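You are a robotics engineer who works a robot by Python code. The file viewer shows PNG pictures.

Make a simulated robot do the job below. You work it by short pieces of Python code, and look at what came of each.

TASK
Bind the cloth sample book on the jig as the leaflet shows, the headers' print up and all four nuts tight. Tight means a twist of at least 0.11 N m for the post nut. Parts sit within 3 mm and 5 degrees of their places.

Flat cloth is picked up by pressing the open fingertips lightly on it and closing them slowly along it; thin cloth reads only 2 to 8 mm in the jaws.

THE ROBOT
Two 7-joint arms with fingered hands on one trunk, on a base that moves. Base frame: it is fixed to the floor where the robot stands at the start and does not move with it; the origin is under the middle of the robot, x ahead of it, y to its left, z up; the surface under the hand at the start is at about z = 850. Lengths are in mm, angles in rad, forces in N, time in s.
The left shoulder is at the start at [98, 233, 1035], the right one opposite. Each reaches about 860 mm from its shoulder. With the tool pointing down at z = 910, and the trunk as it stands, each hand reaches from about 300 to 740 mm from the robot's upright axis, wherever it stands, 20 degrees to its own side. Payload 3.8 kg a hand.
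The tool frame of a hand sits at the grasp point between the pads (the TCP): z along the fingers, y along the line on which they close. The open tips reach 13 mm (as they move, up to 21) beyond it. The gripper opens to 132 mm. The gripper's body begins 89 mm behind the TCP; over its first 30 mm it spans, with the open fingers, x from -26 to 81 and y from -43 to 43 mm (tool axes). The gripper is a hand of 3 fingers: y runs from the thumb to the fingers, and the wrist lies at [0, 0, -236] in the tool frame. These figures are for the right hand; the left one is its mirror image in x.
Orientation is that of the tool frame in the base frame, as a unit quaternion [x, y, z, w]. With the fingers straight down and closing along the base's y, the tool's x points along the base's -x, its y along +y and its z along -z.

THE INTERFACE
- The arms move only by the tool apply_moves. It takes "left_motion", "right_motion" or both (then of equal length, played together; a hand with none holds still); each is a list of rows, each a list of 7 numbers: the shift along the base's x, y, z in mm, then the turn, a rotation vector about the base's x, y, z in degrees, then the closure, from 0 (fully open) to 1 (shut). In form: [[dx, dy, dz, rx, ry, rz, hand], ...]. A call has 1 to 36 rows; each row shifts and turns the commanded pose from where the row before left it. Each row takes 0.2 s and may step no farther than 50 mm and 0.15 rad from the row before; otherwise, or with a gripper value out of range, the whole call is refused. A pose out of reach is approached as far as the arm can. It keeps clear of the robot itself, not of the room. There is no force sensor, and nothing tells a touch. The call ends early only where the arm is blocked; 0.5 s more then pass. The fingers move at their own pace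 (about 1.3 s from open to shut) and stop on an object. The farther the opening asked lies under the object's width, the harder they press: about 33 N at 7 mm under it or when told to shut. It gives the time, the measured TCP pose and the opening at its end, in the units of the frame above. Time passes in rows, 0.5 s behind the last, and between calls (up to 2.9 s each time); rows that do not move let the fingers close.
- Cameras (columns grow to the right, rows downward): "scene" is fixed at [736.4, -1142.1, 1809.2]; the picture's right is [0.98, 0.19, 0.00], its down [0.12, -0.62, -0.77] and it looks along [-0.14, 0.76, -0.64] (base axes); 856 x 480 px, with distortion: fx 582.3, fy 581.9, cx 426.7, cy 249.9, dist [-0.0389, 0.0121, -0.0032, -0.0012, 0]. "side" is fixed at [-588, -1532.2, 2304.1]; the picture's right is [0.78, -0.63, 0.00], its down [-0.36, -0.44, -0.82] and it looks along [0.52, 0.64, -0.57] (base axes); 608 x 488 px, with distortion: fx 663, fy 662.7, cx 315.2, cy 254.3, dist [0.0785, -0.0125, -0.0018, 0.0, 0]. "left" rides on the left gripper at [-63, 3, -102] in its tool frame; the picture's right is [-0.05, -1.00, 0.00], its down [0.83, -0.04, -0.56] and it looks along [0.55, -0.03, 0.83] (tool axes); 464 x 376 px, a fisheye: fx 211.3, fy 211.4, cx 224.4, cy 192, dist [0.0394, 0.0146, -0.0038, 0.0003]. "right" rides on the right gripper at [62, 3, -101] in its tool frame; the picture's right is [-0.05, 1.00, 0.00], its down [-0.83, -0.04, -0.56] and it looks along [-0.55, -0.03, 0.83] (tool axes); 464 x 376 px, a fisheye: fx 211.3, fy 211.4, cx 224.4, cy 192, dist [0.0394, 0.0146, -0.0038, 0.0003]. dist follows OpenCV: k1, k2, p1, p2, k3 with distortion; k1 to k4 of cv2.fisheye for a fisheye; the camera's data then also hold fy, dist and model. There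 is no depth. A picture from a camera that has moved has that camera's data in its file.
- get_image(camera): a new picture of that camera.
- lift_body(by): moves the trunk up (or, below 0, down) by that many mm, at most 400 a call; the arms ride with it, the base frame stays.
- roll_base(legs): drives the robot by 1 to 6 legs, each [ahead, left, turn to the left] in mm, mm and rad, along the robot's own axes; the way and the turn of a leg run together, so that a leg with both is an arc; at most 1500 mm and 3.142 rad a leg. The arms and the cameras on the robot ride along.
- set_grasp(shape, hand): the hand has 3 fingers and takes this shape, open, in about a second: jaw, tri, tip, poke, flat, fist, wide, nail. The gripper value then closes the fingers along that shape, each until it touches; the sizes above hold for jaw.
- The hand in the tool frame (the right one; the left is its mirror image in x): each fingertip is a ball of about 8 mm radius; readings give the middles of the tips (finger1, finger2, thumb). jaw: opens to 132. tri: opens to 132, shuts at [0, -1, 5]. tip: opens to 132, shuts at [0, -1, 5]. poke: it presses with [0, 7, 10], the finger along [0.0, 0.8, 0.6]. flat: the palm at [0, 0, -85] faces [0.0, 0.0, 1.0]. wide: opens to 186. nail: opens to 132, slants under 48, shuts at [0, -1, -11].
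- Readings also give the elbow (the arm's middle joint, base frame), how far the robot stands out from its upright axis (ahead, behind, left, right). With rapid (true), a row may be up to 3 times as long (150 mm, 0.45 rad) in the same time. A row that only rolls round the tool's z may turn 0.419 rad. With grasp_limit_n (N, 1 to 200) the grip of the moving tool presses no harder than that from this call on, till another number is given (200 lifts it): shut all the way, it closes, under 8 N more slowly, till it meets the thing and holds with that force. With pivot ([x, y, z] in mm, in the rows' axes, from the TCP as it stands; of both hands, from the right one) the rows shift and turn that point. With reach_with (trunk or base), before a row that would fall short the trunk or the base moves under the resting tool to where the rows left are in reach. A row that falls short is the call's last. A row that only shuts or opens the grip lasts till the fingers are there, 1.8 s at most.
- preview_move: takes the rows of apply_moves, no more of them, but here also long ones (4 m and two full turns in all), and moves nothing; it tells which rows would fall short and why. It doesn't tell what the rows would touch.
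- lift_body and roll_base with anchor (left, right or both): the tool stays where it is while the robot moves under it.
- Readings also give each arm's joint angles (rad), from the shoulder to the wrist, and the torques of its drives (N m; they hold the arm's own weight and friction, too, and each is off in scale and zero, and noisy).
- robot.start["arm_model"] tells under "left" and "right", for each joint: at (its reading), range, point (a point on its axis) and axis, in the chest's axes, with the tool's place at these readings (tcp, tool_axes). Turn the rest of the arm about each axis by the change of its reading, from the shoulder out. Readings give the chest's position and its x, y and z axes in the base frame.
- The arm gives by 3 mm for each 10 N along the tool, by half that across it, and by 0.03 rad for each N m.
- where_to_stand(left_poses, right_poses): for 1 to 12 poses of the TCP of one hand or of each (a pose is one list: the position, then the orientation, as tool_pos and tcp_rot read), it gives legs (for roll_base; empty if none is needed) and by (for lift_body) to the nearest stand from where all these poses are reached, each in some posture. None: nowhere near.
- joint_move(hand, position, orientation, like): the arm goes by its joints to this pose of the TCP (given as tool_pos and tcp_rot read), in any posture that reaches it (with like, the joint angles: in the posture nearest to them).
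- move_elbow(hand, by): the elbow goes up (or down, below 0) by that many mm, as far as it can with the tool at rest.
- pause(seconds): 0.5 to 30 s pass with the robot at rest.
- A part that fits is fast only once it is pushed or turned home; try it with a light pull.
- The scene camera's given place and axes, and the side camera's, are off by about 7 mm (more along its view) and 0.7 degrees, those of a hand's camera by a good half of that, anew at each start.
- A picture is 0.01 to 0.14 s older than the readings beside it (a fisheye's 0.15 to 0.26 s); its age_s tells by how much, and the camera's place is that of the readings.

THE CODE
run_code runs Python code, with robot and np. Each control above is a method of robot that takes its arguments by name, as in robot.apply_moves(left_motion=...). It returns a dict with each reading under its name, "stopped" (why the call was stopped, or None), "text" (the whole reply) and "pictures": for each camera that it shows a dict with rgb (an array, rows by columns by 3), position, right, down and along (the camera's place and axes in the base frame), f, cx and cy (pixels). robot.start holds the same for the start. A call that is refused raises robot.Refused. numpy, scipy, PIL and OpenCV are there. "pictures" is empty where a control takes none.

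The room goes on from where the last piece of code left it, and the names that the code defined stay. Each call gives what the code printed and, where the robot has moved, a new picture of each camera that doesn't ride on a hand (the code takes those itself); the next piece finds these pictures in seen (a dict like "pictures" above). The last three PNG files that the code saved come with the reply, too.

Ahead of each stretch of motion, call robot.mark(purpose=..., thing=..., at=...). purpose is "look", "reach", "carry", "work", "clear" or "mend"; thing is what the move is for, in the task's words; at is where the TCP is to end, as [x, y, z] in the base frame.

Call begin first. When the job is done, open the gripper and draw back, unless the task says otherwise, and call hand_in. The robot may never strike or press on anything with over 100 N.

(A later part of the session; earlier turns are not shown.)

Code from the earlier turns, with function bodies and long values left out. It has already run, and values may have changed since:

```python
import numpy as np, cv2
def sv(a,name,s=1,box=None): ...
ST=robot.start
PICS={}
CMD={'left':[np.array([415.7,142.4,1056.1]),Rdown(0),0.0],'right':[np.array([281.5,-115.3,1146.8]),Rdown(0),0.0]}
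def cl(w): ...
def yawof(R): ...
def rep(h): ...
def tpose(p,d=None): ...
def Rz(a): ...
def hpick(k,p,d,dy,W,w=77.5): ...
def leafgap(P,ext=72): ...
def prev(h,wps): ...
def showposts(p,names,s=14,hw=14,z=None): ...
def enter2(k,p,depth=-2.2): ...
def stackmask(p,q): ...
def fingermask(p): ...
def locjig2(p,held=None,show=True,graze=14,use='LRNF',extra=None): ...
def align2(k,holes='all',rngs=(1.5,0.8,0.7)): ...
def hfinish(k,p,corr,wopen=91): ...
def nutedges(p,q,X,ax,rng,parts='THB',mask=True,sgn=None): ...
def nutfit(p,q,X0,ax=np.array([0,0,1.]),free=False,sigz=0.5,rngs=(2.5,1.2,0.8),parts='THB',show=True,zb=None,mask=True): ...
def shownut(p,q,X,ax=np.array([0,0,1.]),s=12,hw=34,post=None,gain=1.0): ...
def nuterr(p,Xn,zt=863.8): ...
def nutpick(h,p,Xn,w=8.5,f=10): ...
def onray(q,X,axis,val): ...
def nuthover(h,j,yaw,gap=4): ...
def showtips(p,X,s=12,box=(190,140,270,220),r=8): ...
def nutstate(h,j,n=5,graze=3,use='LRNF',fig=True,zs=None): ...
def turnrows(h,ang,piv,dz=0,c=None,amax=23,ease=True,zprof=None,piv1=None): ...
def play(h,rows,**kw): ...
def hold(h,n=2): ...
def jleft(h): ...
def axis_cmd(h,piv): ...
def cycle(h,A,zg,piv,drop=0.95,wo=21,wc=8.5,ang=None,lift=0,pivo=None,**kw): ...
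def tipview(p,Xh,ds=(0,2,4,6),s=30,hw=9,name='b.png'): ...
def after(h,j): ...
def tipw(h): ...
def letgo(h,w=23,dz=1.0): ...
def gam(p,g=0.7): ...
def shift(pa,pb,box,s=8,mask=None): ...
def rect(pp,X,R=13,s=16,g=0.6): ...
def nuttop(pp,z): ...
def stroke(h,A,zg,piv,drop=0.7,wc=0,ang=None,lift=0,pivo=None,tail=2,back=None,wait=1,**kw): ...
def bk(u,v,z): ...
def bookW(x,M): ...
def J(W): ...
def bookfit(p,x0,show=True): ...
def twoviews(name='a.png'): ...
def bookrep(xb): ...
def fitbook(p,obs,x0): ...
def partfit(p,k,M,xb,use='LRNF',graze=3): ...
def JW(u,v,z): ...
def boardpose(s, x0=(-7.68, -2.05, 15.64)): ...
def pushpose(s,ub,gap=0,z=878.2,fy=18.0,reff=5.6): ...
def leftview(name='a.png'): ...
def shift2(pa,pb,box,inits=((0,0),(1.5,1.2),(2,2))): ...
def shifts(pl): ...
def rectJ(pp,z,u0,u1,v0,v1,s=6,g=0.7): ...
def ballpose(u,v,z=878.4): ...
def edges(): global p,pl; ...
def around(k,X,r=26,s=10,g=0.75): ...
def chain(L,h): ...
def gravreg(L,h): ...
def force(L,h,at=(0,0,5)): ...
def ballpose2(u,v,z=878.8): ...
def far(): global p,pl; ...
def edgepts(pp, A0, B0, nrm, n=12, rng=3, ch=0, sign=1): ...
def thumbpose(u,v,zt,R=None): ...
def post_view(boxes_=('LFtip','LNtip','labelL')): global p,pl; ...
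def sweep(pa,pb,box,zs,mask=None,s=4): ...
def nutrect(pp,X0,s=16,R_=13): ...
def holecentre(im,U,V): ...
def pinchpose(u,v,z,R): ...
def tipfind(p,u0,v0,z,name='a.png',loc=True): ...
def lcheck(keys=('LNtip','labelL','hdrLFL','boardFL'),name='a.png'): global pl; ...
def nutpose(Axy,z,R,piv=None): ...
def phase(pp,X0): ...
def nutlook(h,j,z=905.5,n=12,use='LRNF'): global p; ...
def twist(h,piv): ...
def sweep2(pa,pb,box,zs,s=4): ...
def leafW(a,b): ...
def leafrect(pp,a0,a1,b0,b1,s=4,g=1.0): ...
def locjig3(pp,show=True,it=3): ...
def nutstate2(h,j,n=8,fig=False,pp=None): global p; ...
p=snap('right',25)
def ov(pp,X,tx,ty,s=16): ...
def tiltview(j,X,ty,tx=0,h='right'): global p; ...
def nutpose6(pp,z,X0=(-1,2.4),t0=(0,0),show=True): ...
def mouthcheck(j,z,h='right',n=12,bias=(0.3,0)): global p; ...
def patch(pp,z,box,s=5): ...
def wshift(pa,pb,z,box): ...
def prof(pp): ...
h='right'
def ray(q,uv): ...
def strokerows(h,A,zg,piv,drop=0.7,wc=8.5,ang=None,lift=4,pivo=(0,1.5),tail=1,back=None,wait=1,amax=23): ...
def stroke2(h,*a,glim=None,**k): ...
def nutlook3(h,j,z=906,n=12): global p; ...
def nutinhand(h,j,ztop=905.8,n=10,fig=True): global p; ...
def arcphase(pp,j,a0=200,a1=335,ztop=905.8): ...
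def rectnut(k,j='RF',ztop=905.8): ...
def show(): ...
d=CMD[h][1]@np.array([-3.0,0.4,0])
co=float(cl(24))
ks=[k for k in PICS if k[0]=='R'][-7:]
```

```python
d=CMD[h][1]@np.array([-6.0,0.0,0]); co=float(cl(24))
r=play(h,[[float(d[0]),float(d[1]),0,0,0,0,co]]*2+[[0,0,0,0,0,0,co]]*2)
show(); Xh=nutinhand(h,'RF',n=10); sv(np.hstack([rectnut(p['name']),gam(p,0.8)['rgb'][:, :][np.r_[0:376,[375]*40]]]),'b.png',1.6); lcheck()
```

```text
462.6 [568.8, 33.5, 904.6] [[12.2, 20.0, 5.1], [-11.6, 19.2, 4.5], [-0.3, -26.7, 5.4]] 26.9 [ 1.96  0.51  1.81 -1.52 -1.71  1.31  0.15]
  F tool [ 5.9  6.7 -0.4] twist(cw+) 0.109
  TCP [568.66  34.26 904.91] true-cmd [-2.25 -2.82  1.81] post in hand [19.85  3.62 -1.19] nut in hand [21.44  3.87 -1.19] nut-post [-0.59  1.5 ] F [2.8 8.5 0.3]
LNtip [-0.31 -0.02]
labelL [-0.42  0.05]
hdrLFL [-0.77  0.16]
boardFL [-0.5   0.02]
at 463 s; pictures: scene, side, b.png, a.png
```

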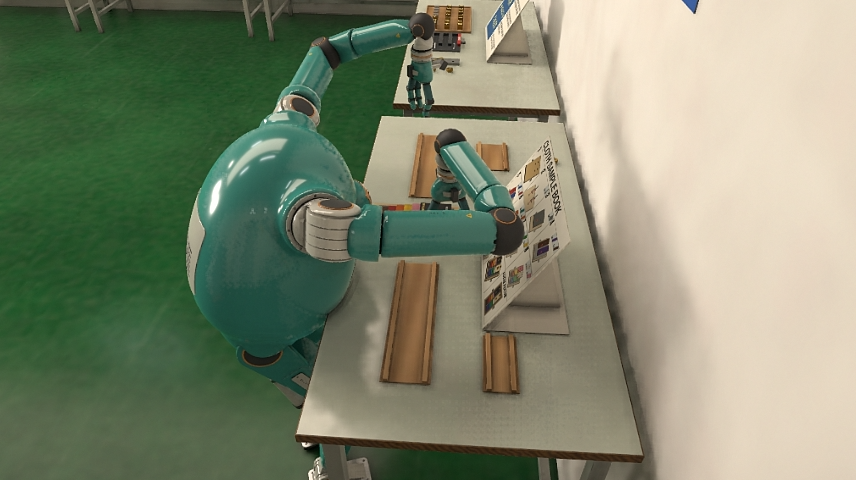

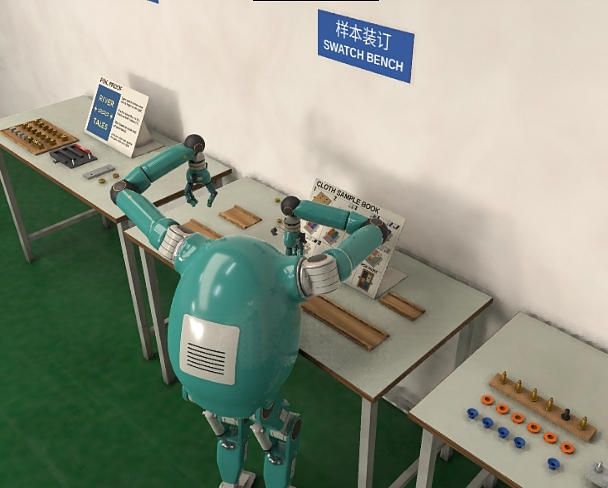

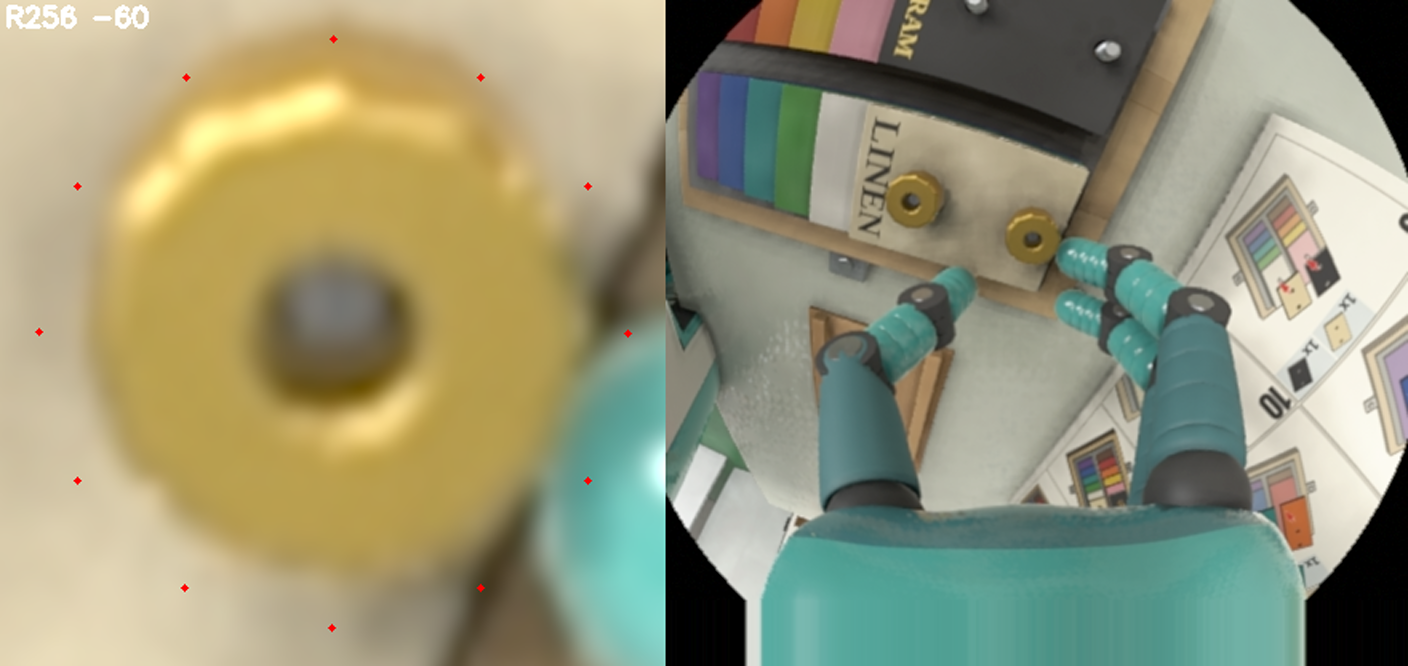

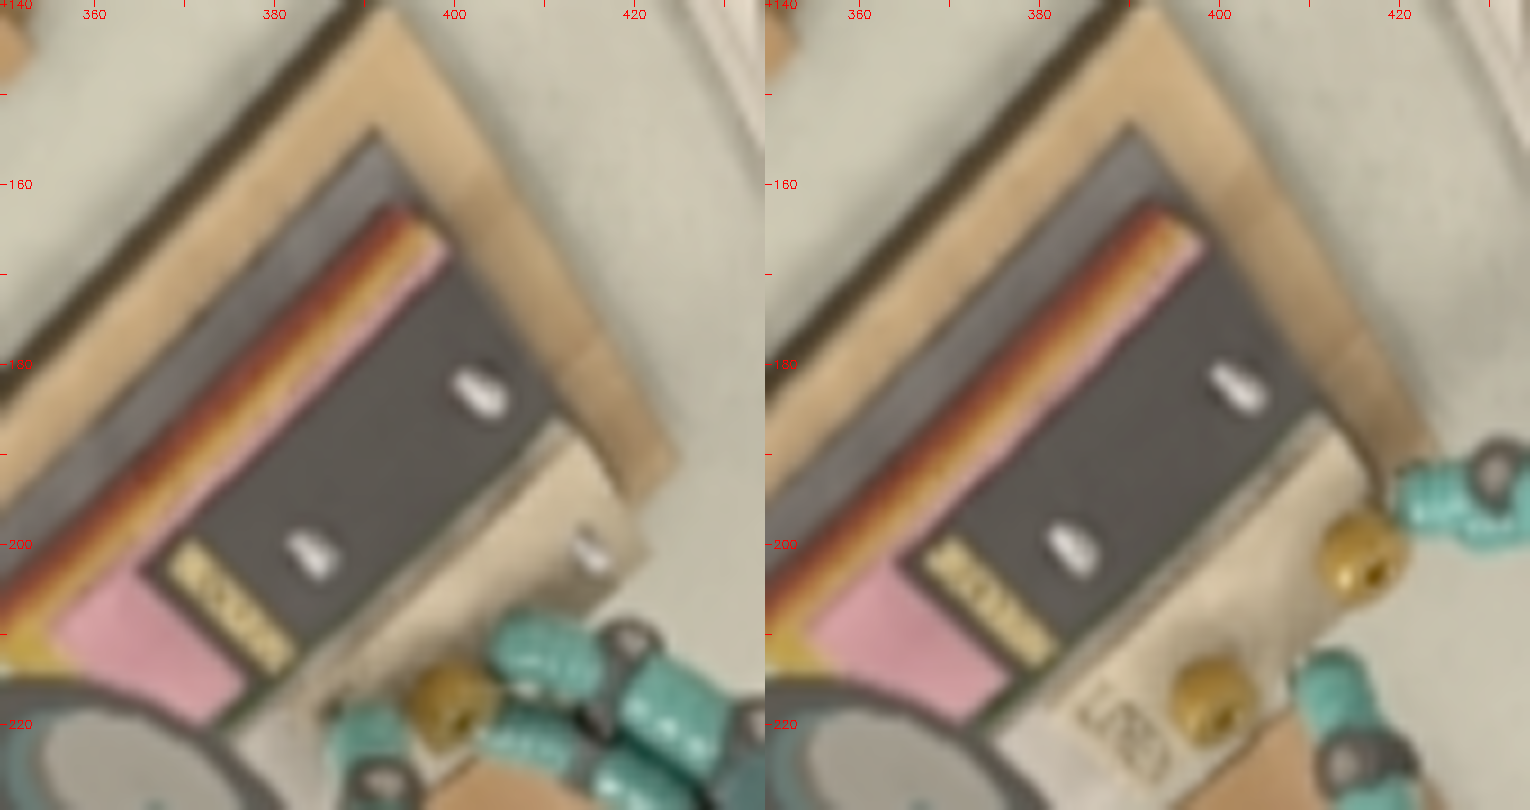

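```python
r=play(h,[[0,0,5,0,0,0,co],[0,0,7,0,0,0,co],[0,0,4,0,0,0,co]])
show(); Xh=nutinhand(h,'RF',n=10); sv(gam(p,0.8)['rgb'],'b.png',2); lcheck()
```

```text
463.5 [569.5, 36.5, 923.2] [[12.2, 20.0, 5.1], [-11.6, 19.2, 4.5], [-0.1, -19.8, 3.6]] 23.9 [ 0.6   0.58  0.16 -0.01  0.05 -0.04  0.03]
  F tool [-0.3 -0.1 -0.9] twist(cw+) 0.031
  TCP [569.6   37.   920.97] true-cmd [-1.31 -0.08  1.87] post in hand [18.11  1.27 15.03] nut in hand [19.31  1.46 15.03] nut-post [-0.45  1.13] F [-0.  -0.3  0.9]
LNtip [-0.22  0.24]
labelL [-0.41 -0.16]
hdrLFL [-0.84 -0.04]
boardFL [-0.49 -0.19]
at 464 s; pictures: scene, side, b.png, a.png
```

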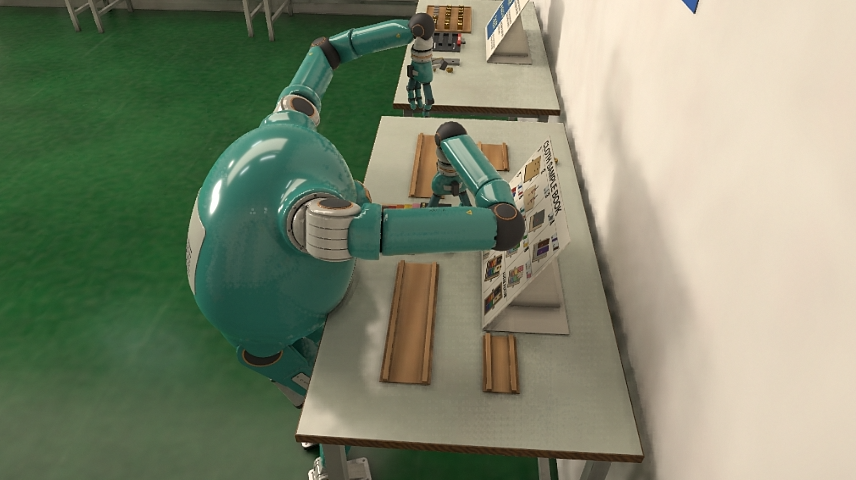

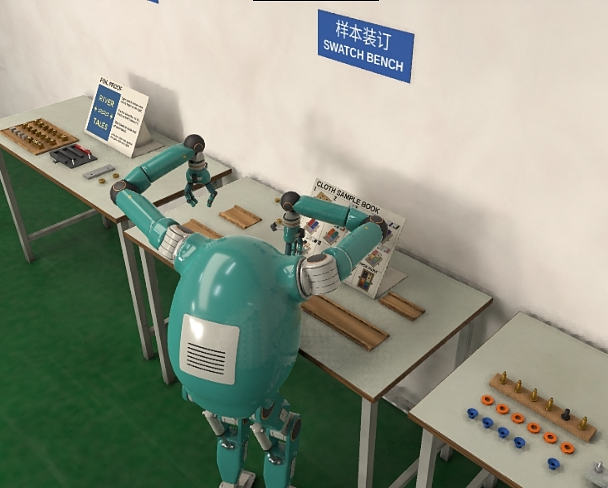

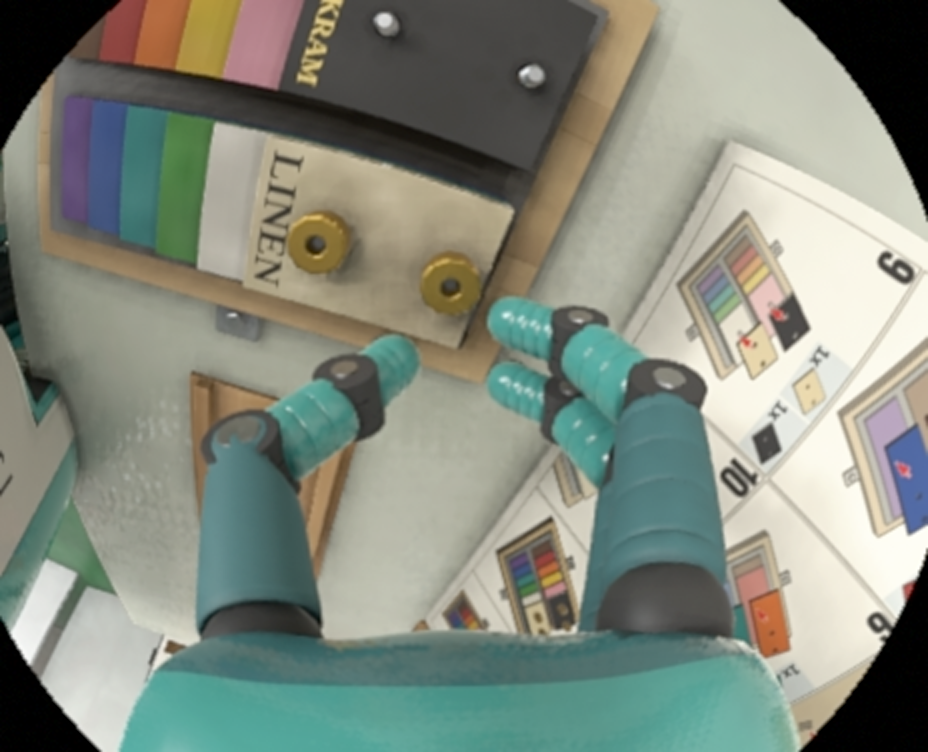

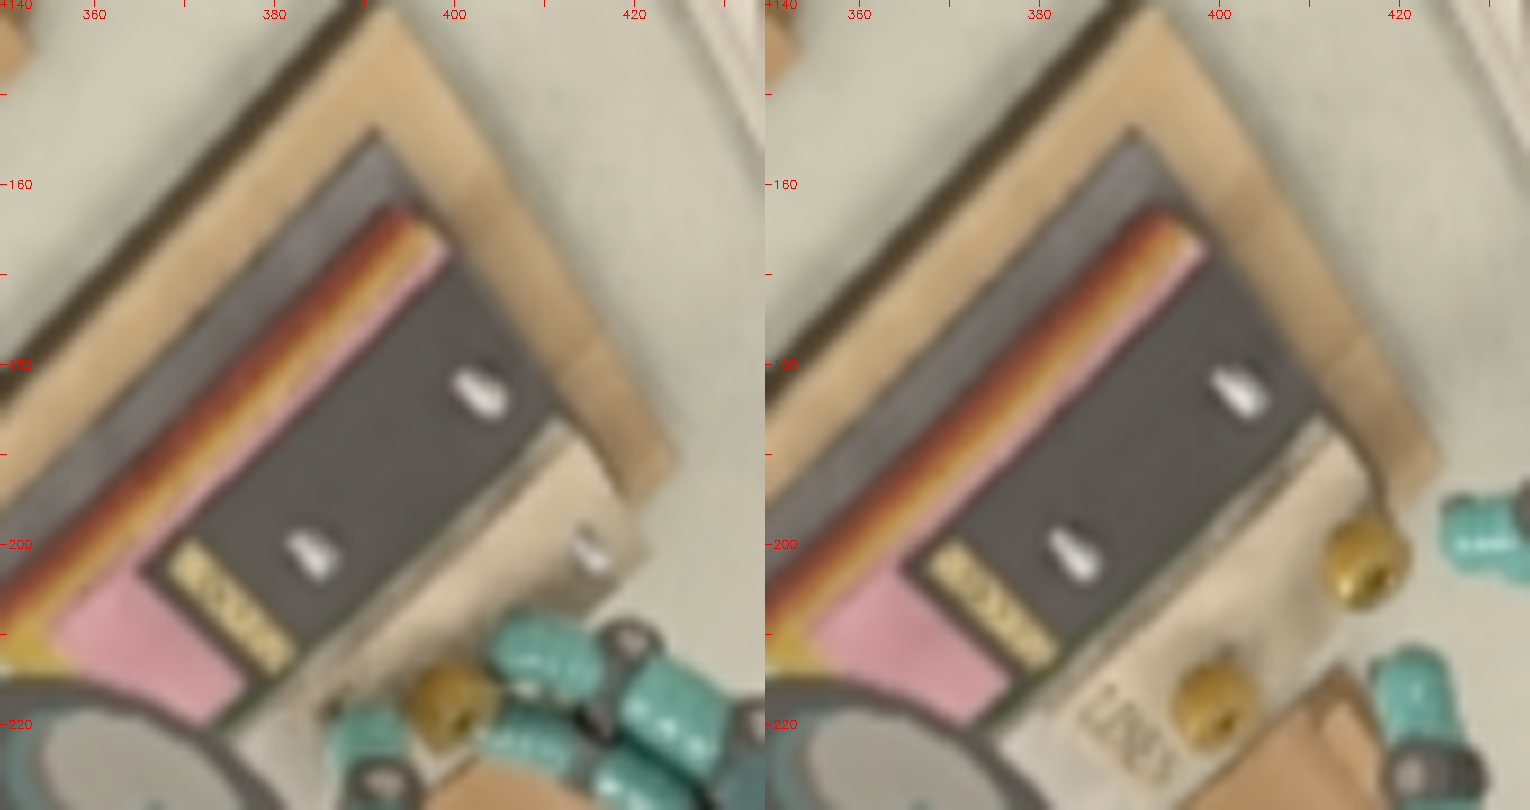

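```python
robot.mark(purpose='reach',thing='nut 2',at=[561,54,907])
P3=np.array([-0.6,2.0])
P0,R0,c0=CMD[h]; R1=Rz(150)@R0
T=np.r_[np.array([562.6,54.3])-(R1@np.r_[P3,0])[:2],917.5]
n=10; w=np.ones(n); w[0]=w[-1]=0.5; s=np.cumsum(w)/w.sum(); rows=[]; sp=0
for t in s:
    rows.append([float(x) for x in np.r_[(T-P0)*(t-sp),0,0,150*(t-sp),c0]]); sp=t
print(np.round(rows[3],2))
r=play(h,rows,rapid=True); rep(h); Xh=nutinhand(h,'RF',n=10)
```

```text
[-0.7   1.85 -0.18  0.    0.   16.67  0.82]
right t 465.9 pos [562.4  52.5 920.7] err [-2.2  -1.22  3.2 ] rot err [0.57 0.41 0.06] yaw 90.5 w 24.0 tips [[12.2, 20.0, 5.1], [-11.6, 19.2, 4.5], [0.4, -20.9, 4.5]] q [1.772, 0.639, -1.141, 1.92, 1.553, -1.682, -0.974] tau [14.43, 3.61, 6.25, 0.17, -0.01, -0.04, 0.08] stop None
  TCP [562.27  54.16 919.84] true-cmd [-2.33  0.44  2.34] post in hand [ 1.09  0.48 14.04] nut in hand [ 0.08  0.99 14.04] nut-post [-0.5   1.01] F [0.  0.  0.1]
at 466 s; pictures: scene, side, a.png
```

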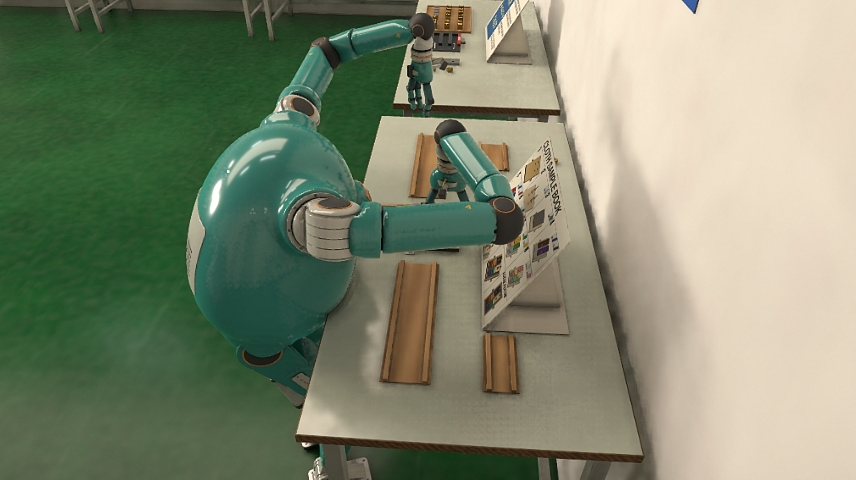

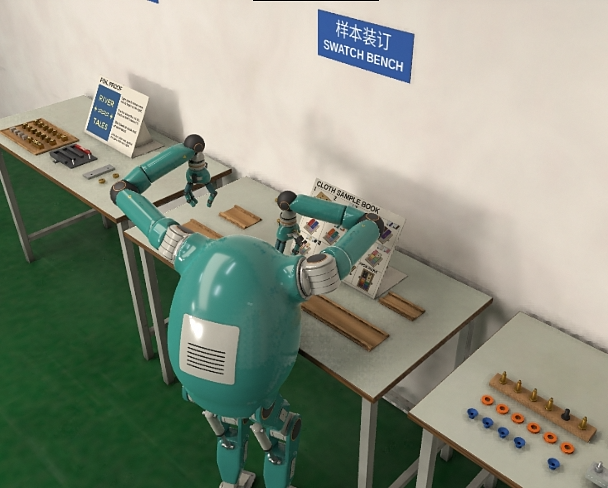

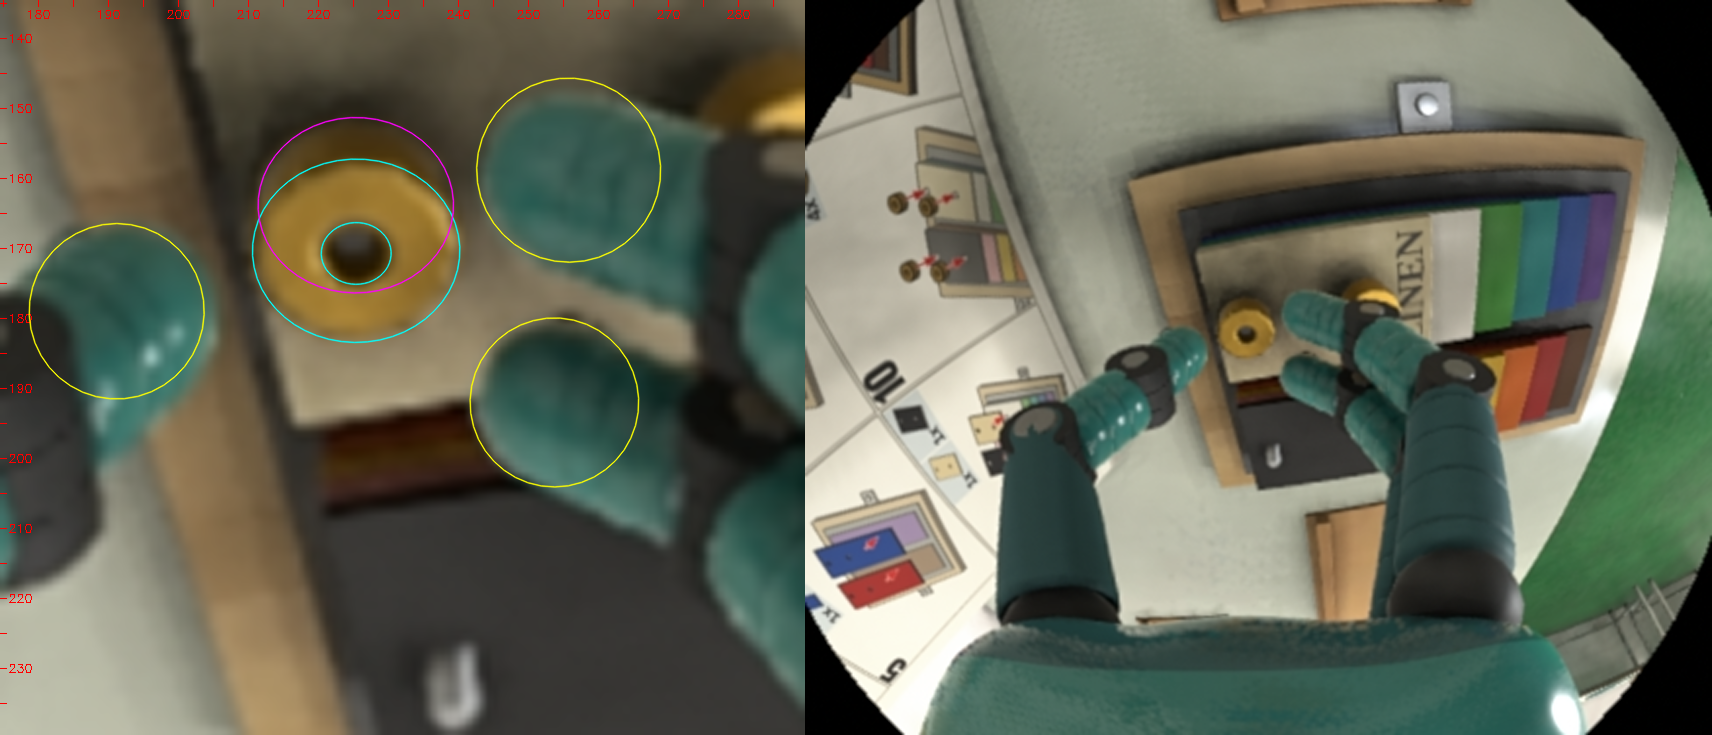

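```python
d=CMD[h][1]@np.array([0.4,-1.0,13.0]); c0=float(CMD[h][2]); cg=float(cl(6))
rows=[[float(x) for x in np.r_[d*f,0,0,0,c0]] for f in(0.3,0.45,0.25)]+[[0,0,0,0,0,0,c0]]+[[0,0,0,0,0,0,cg]]*4
r=play(h,rows,grasp_limit_n=15)
robot.mark(purpose='work',thing='nut 2: twist it tight',at=[561,54,907])
def gripinfo(h,j,n=8,fig=True):
    Xh=nutinhand(h,j,n=n,fig=fig); t=np.array(ST[h+'_fingertips']); print('  t',ST['clock'],'w',ST[h+'_grip_width'],'tips',t.tolist(),'dist',np.linalg.norm(t[:,:2]-Xh[:2],axis=1).round(1),'r',force(ST,h)[1]); Ft,tw=twist(h,Xh); return Xh,Ft,tw
Xh,Ft,tw=gripinfo(h,'RF')
```

```text
TCP [564.18  52.13 906.83] true-cmd [-1.43 -1.19  2.33] post in hand [-1.08  2.47  1.05] nut in hand [-1.95  3.24  1.05] nut-post [-0.77  0.87] F [-1.7  1.7  0.9]
  t 468.6 w 10.7 tips [[11.9, 9.3, 3.6], [-11.2, 14.7, 4.8], [0.1, -12.7, 3.7]] dist [15.1 14.7 16.1] r [ 0.32 -0.52  0.7   0.46  0.1   0.58  0.02]
  F tool [-1.7  1.7 -0.9] twist(cw+) 0.018
at 469 s; pictures: scene, side, a.png
```

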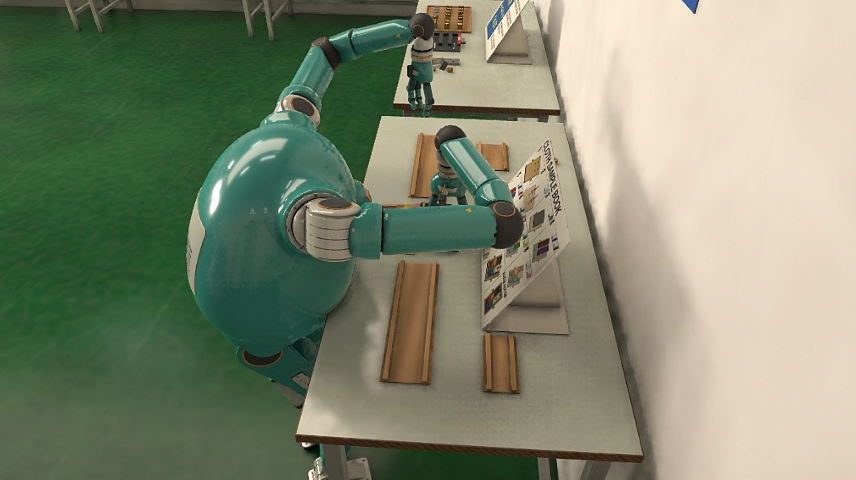

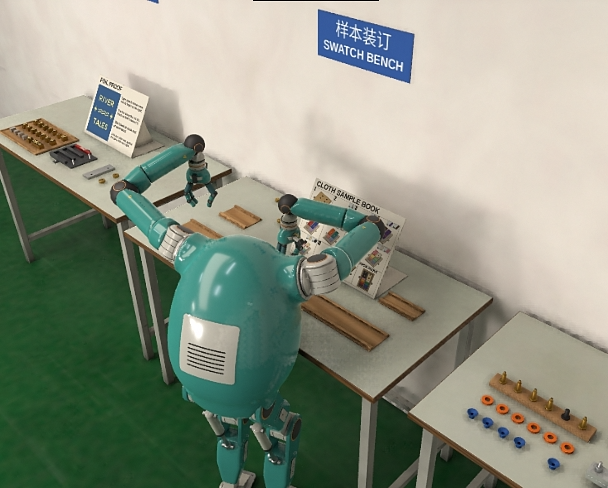

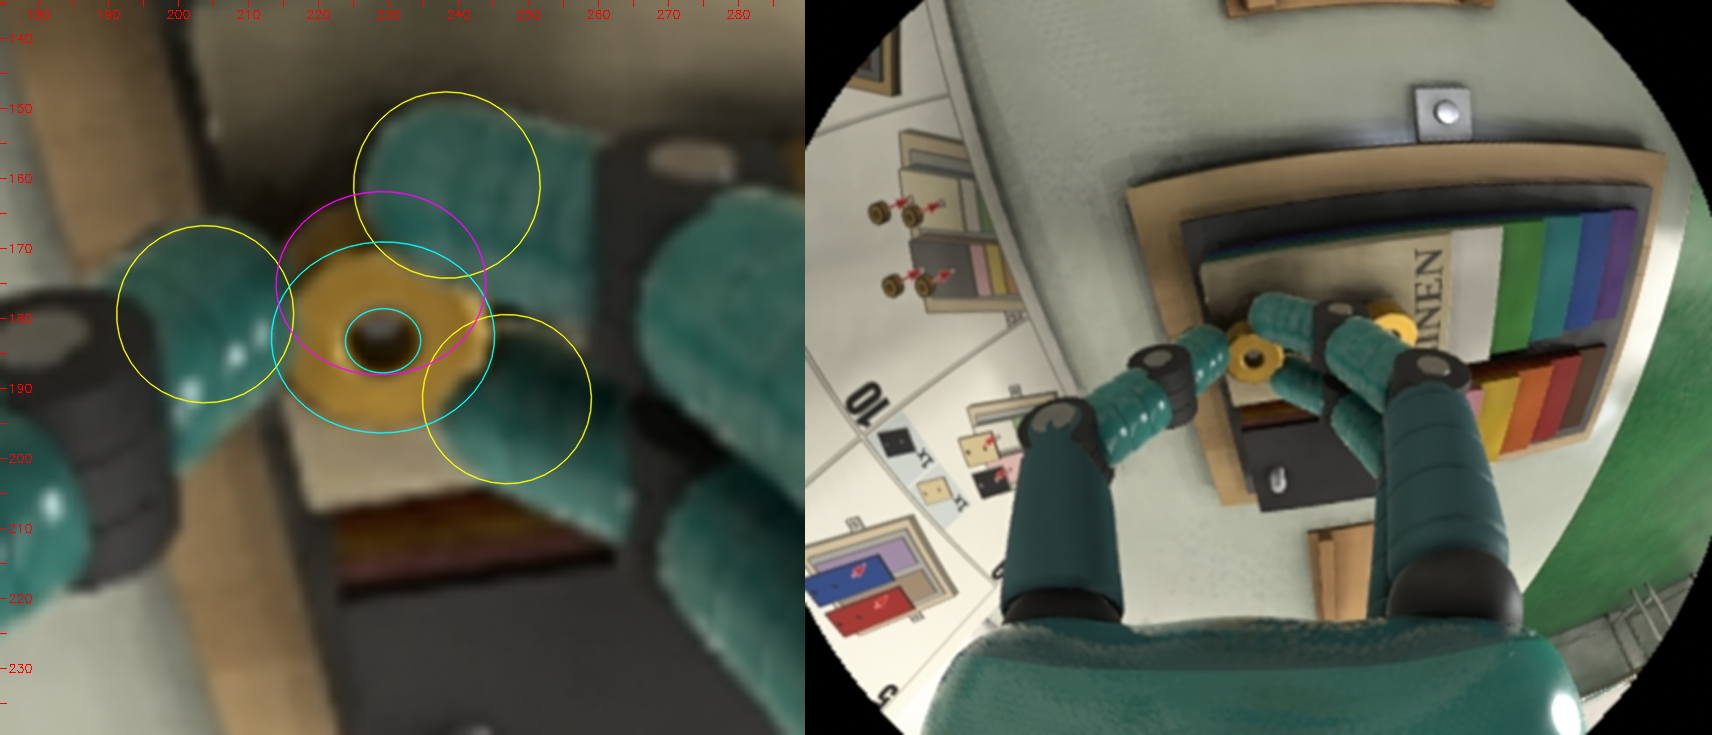

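```python
r=play(h,turnrows(h,-22,np.array([-1.5,2.8]),amax=8,ease=False))
Xh,Ft,tw=gripinfo(h,'RF'); sv(np.hstack([rectnut(k) for k in list(PICS)[-3:]]),'b.png',1.2)
```

```text
TCP [563.46  50.63 906.8 ] true-cmd [-1.39 -1.75  2.3 ] post in hand [-1.84  2.52  1.02] nut in hand [-2.56  3.48  1.02] nut-post [-0.66  1.01] F [-0.6  4.1  2.1]
  t 469.6 w 11.3 tips [[12.1, 7.6, 2.4], [-11.2, 14.7, 4.8], [-0.2, -12.3, 3.3]] dist [15.2 14.2 16. ] r [ 0.96 -0.73  1.64 -0.19 -0.44  0.89  0.15]
  F tool [-3.6  2.1 -2.1] twist(cw+) 0.143
at 470 s; pictures: scene, side, a.png, b.png
```

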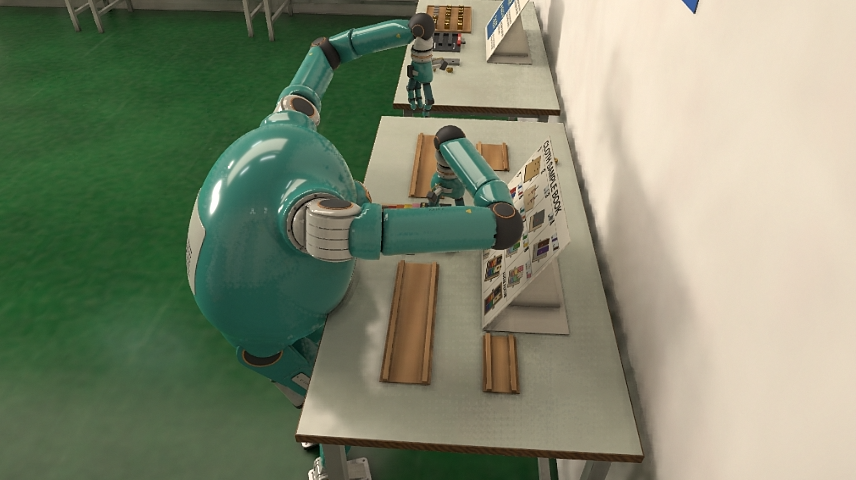

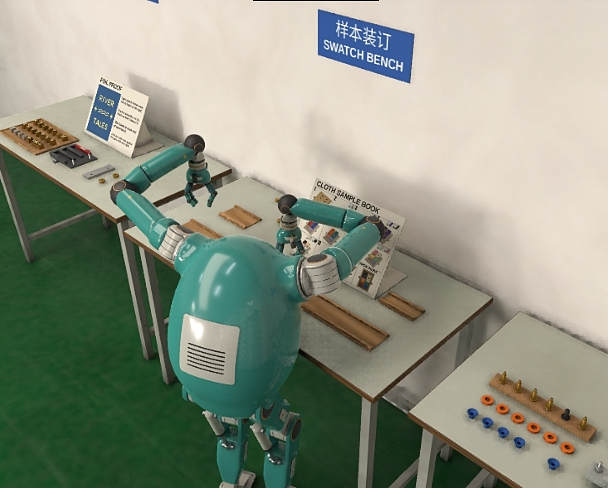

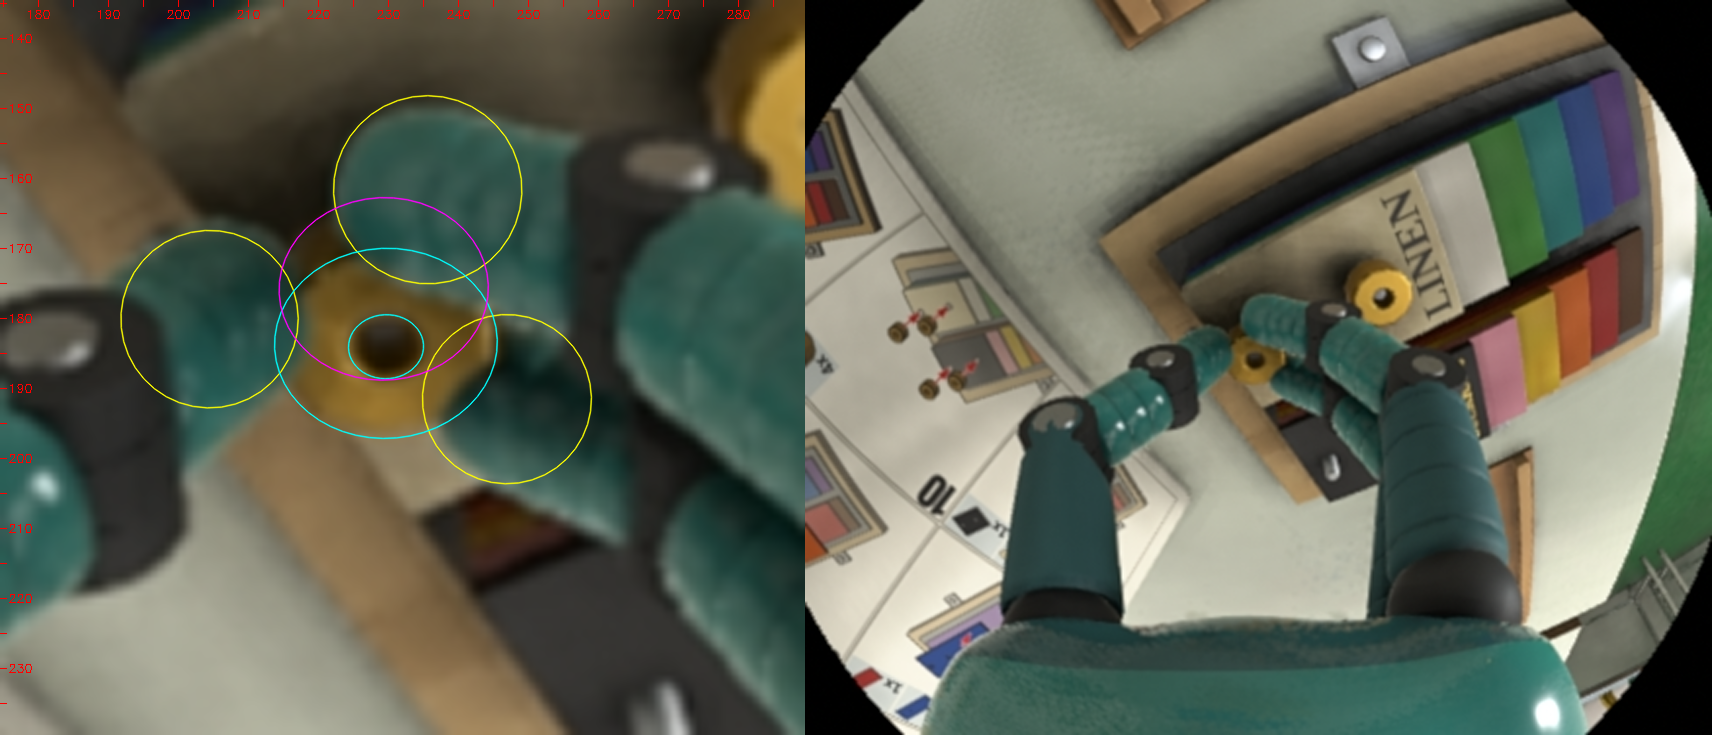

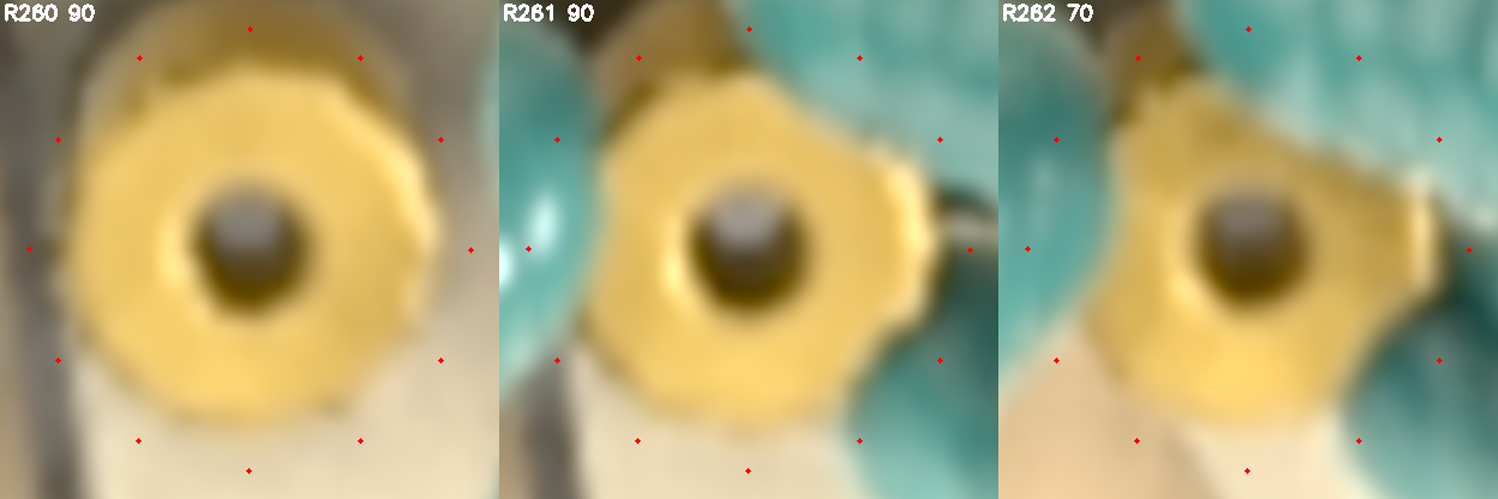

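```python
r=play(h,turnrows(h,-14,np.array([-2.0,3.0]),amax=8,ease=False))
Xh,Ft,tw=gripinfo(h,'RF'); sv(np.hstack([rectnut(k) for k in list(PICS)[-3:]]),'b.png',1.2)
```

```text
TCP [562.12  49.44 907.3 ] true-cmd [-1.95 -2.53  2.8 ] post in hand [-2.86  2.5   1.51] nut in hand [-3.22  3.99  1.51] nut-post [-1.02  1.15] F [-0.8  5.7  1.5]
  t 470.3 w 10.4 tips [[12.1, 6.1, 3.0], [-12.0, 15.3, 4.6], [-0.2, -12.3, 3.3]] dist [15.5 14.3 16.6] r [ 1.22 -0.74  1.73 -0.24 -0.65  1.24  0.14]
  F tool [-4.2  4.  -1.5] twist(cw+) 0.136
at 470 s; pictures: scene, side, a.png, b.png
```

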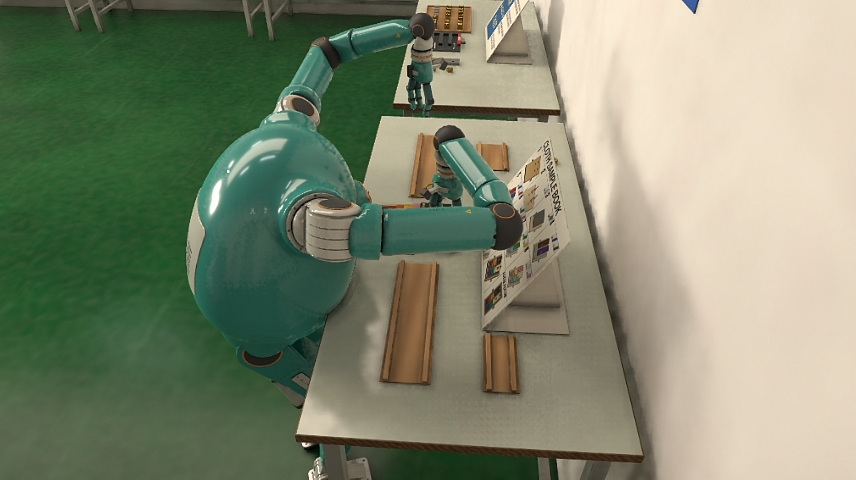

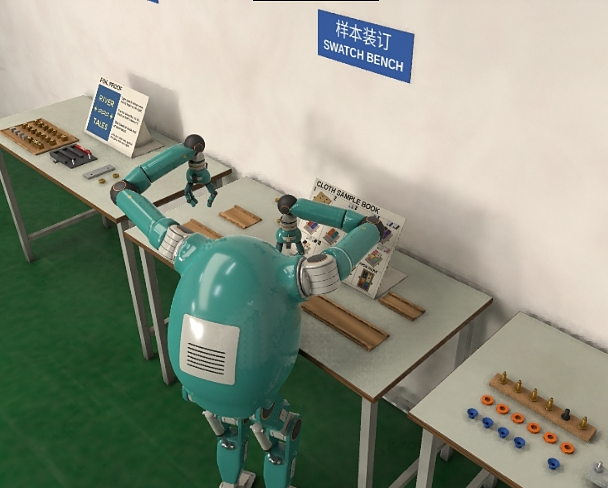

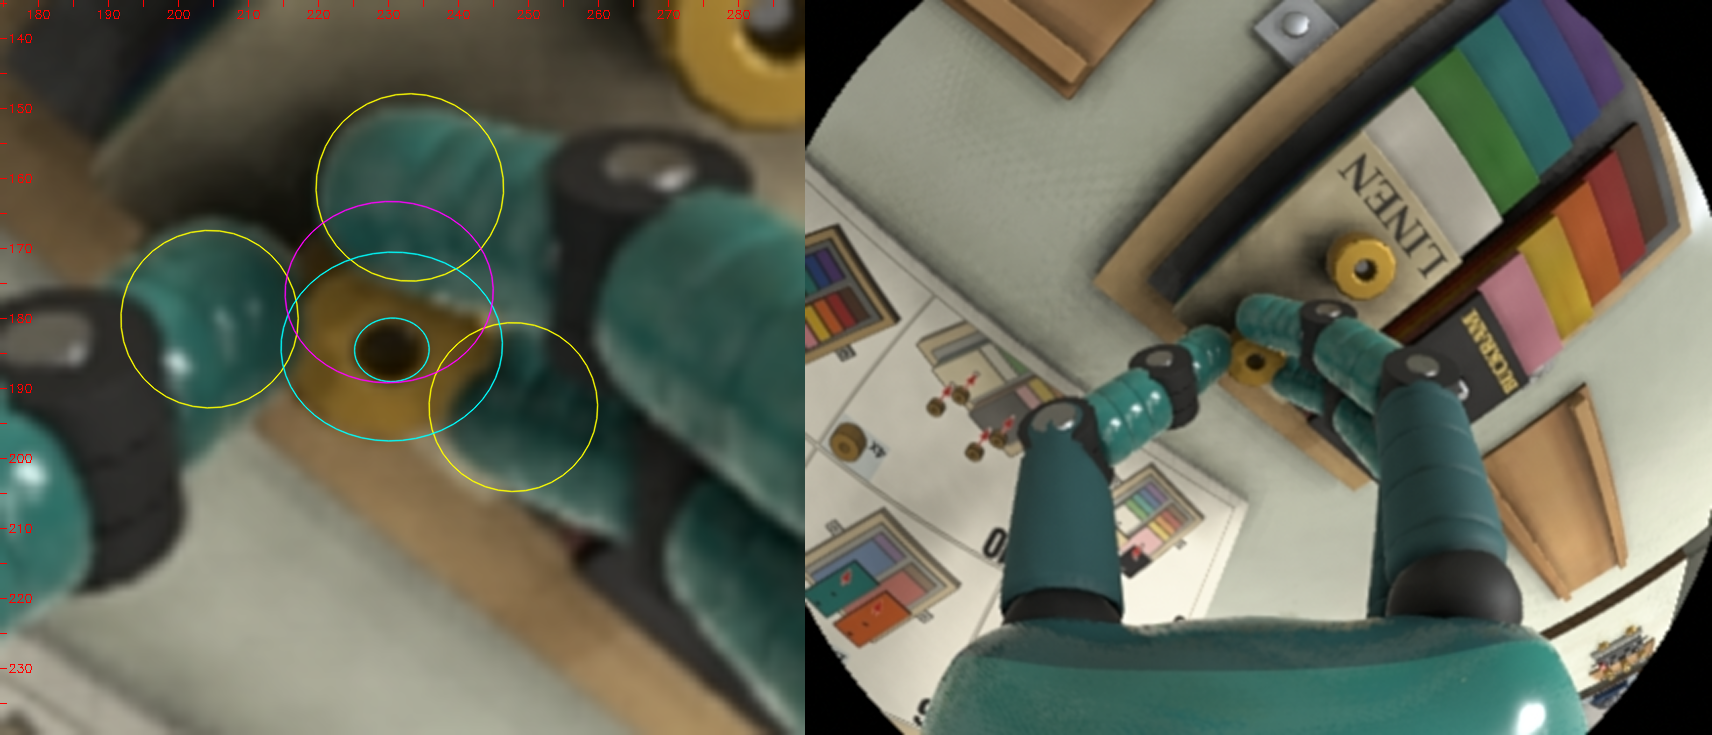

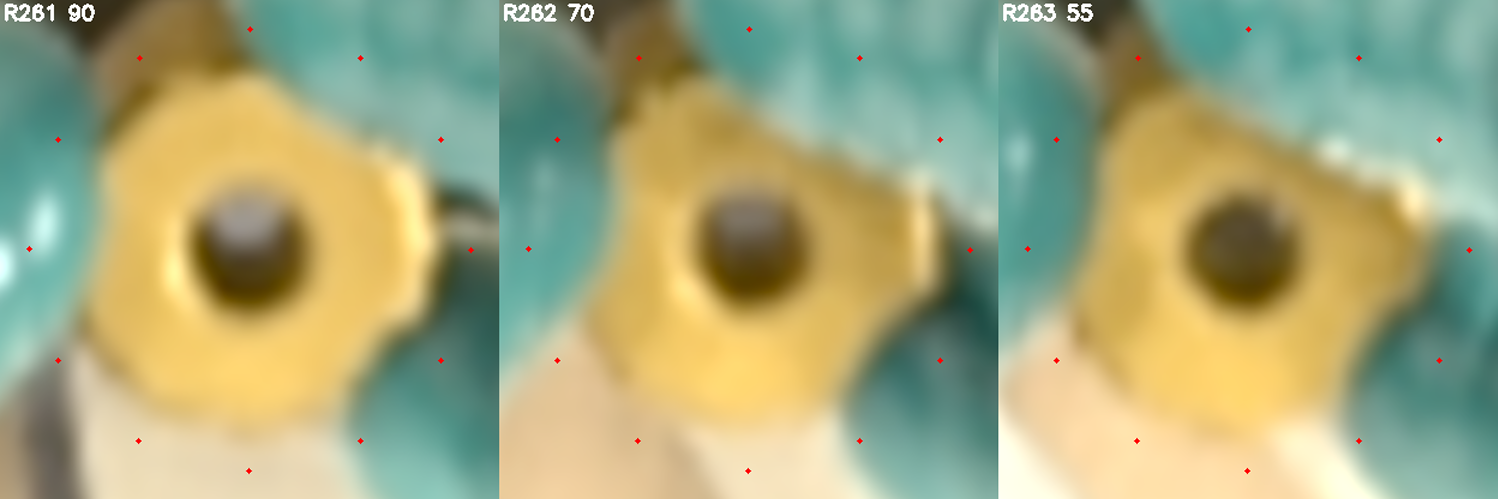

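```python
r=play(h,turnrows(h,-12,np.array([-2.0,3.0]),amax=6,ease=False,piv1=np.array([-0.6,1.8])))
Xh,Ft,tw=gripinfo(h,'RF'); sv(np.hstack([rectnut(k) for k in list(PICS)[-3:]]),'b.png',1.2)
```

```text
TCP [561.7   50.59 906.98] true-cmd [-1.87 -3.01  2.48] post in hand [-1.78  1.92  1.18] nut in hand [-3.01  3.09  1.18] nut-post [0.1  1.69] F [0.9 9.1 0.4]
  t 471.2 w 11.4 tips [[11.8, 8.4, 2.9], [-13.0, 14.6, 5.5], [-0.2, -12.3, 3.3]] dist [15.7 15.2 15.6] r [ 1.48 -0.23  2.08 -1.56 -1.42  1.67  0.05]
  F tool [-6.8  6.1 -0.4] twist(cw+) 0.047
at 471 s; pictures: scene, side, a.png, b.png
```

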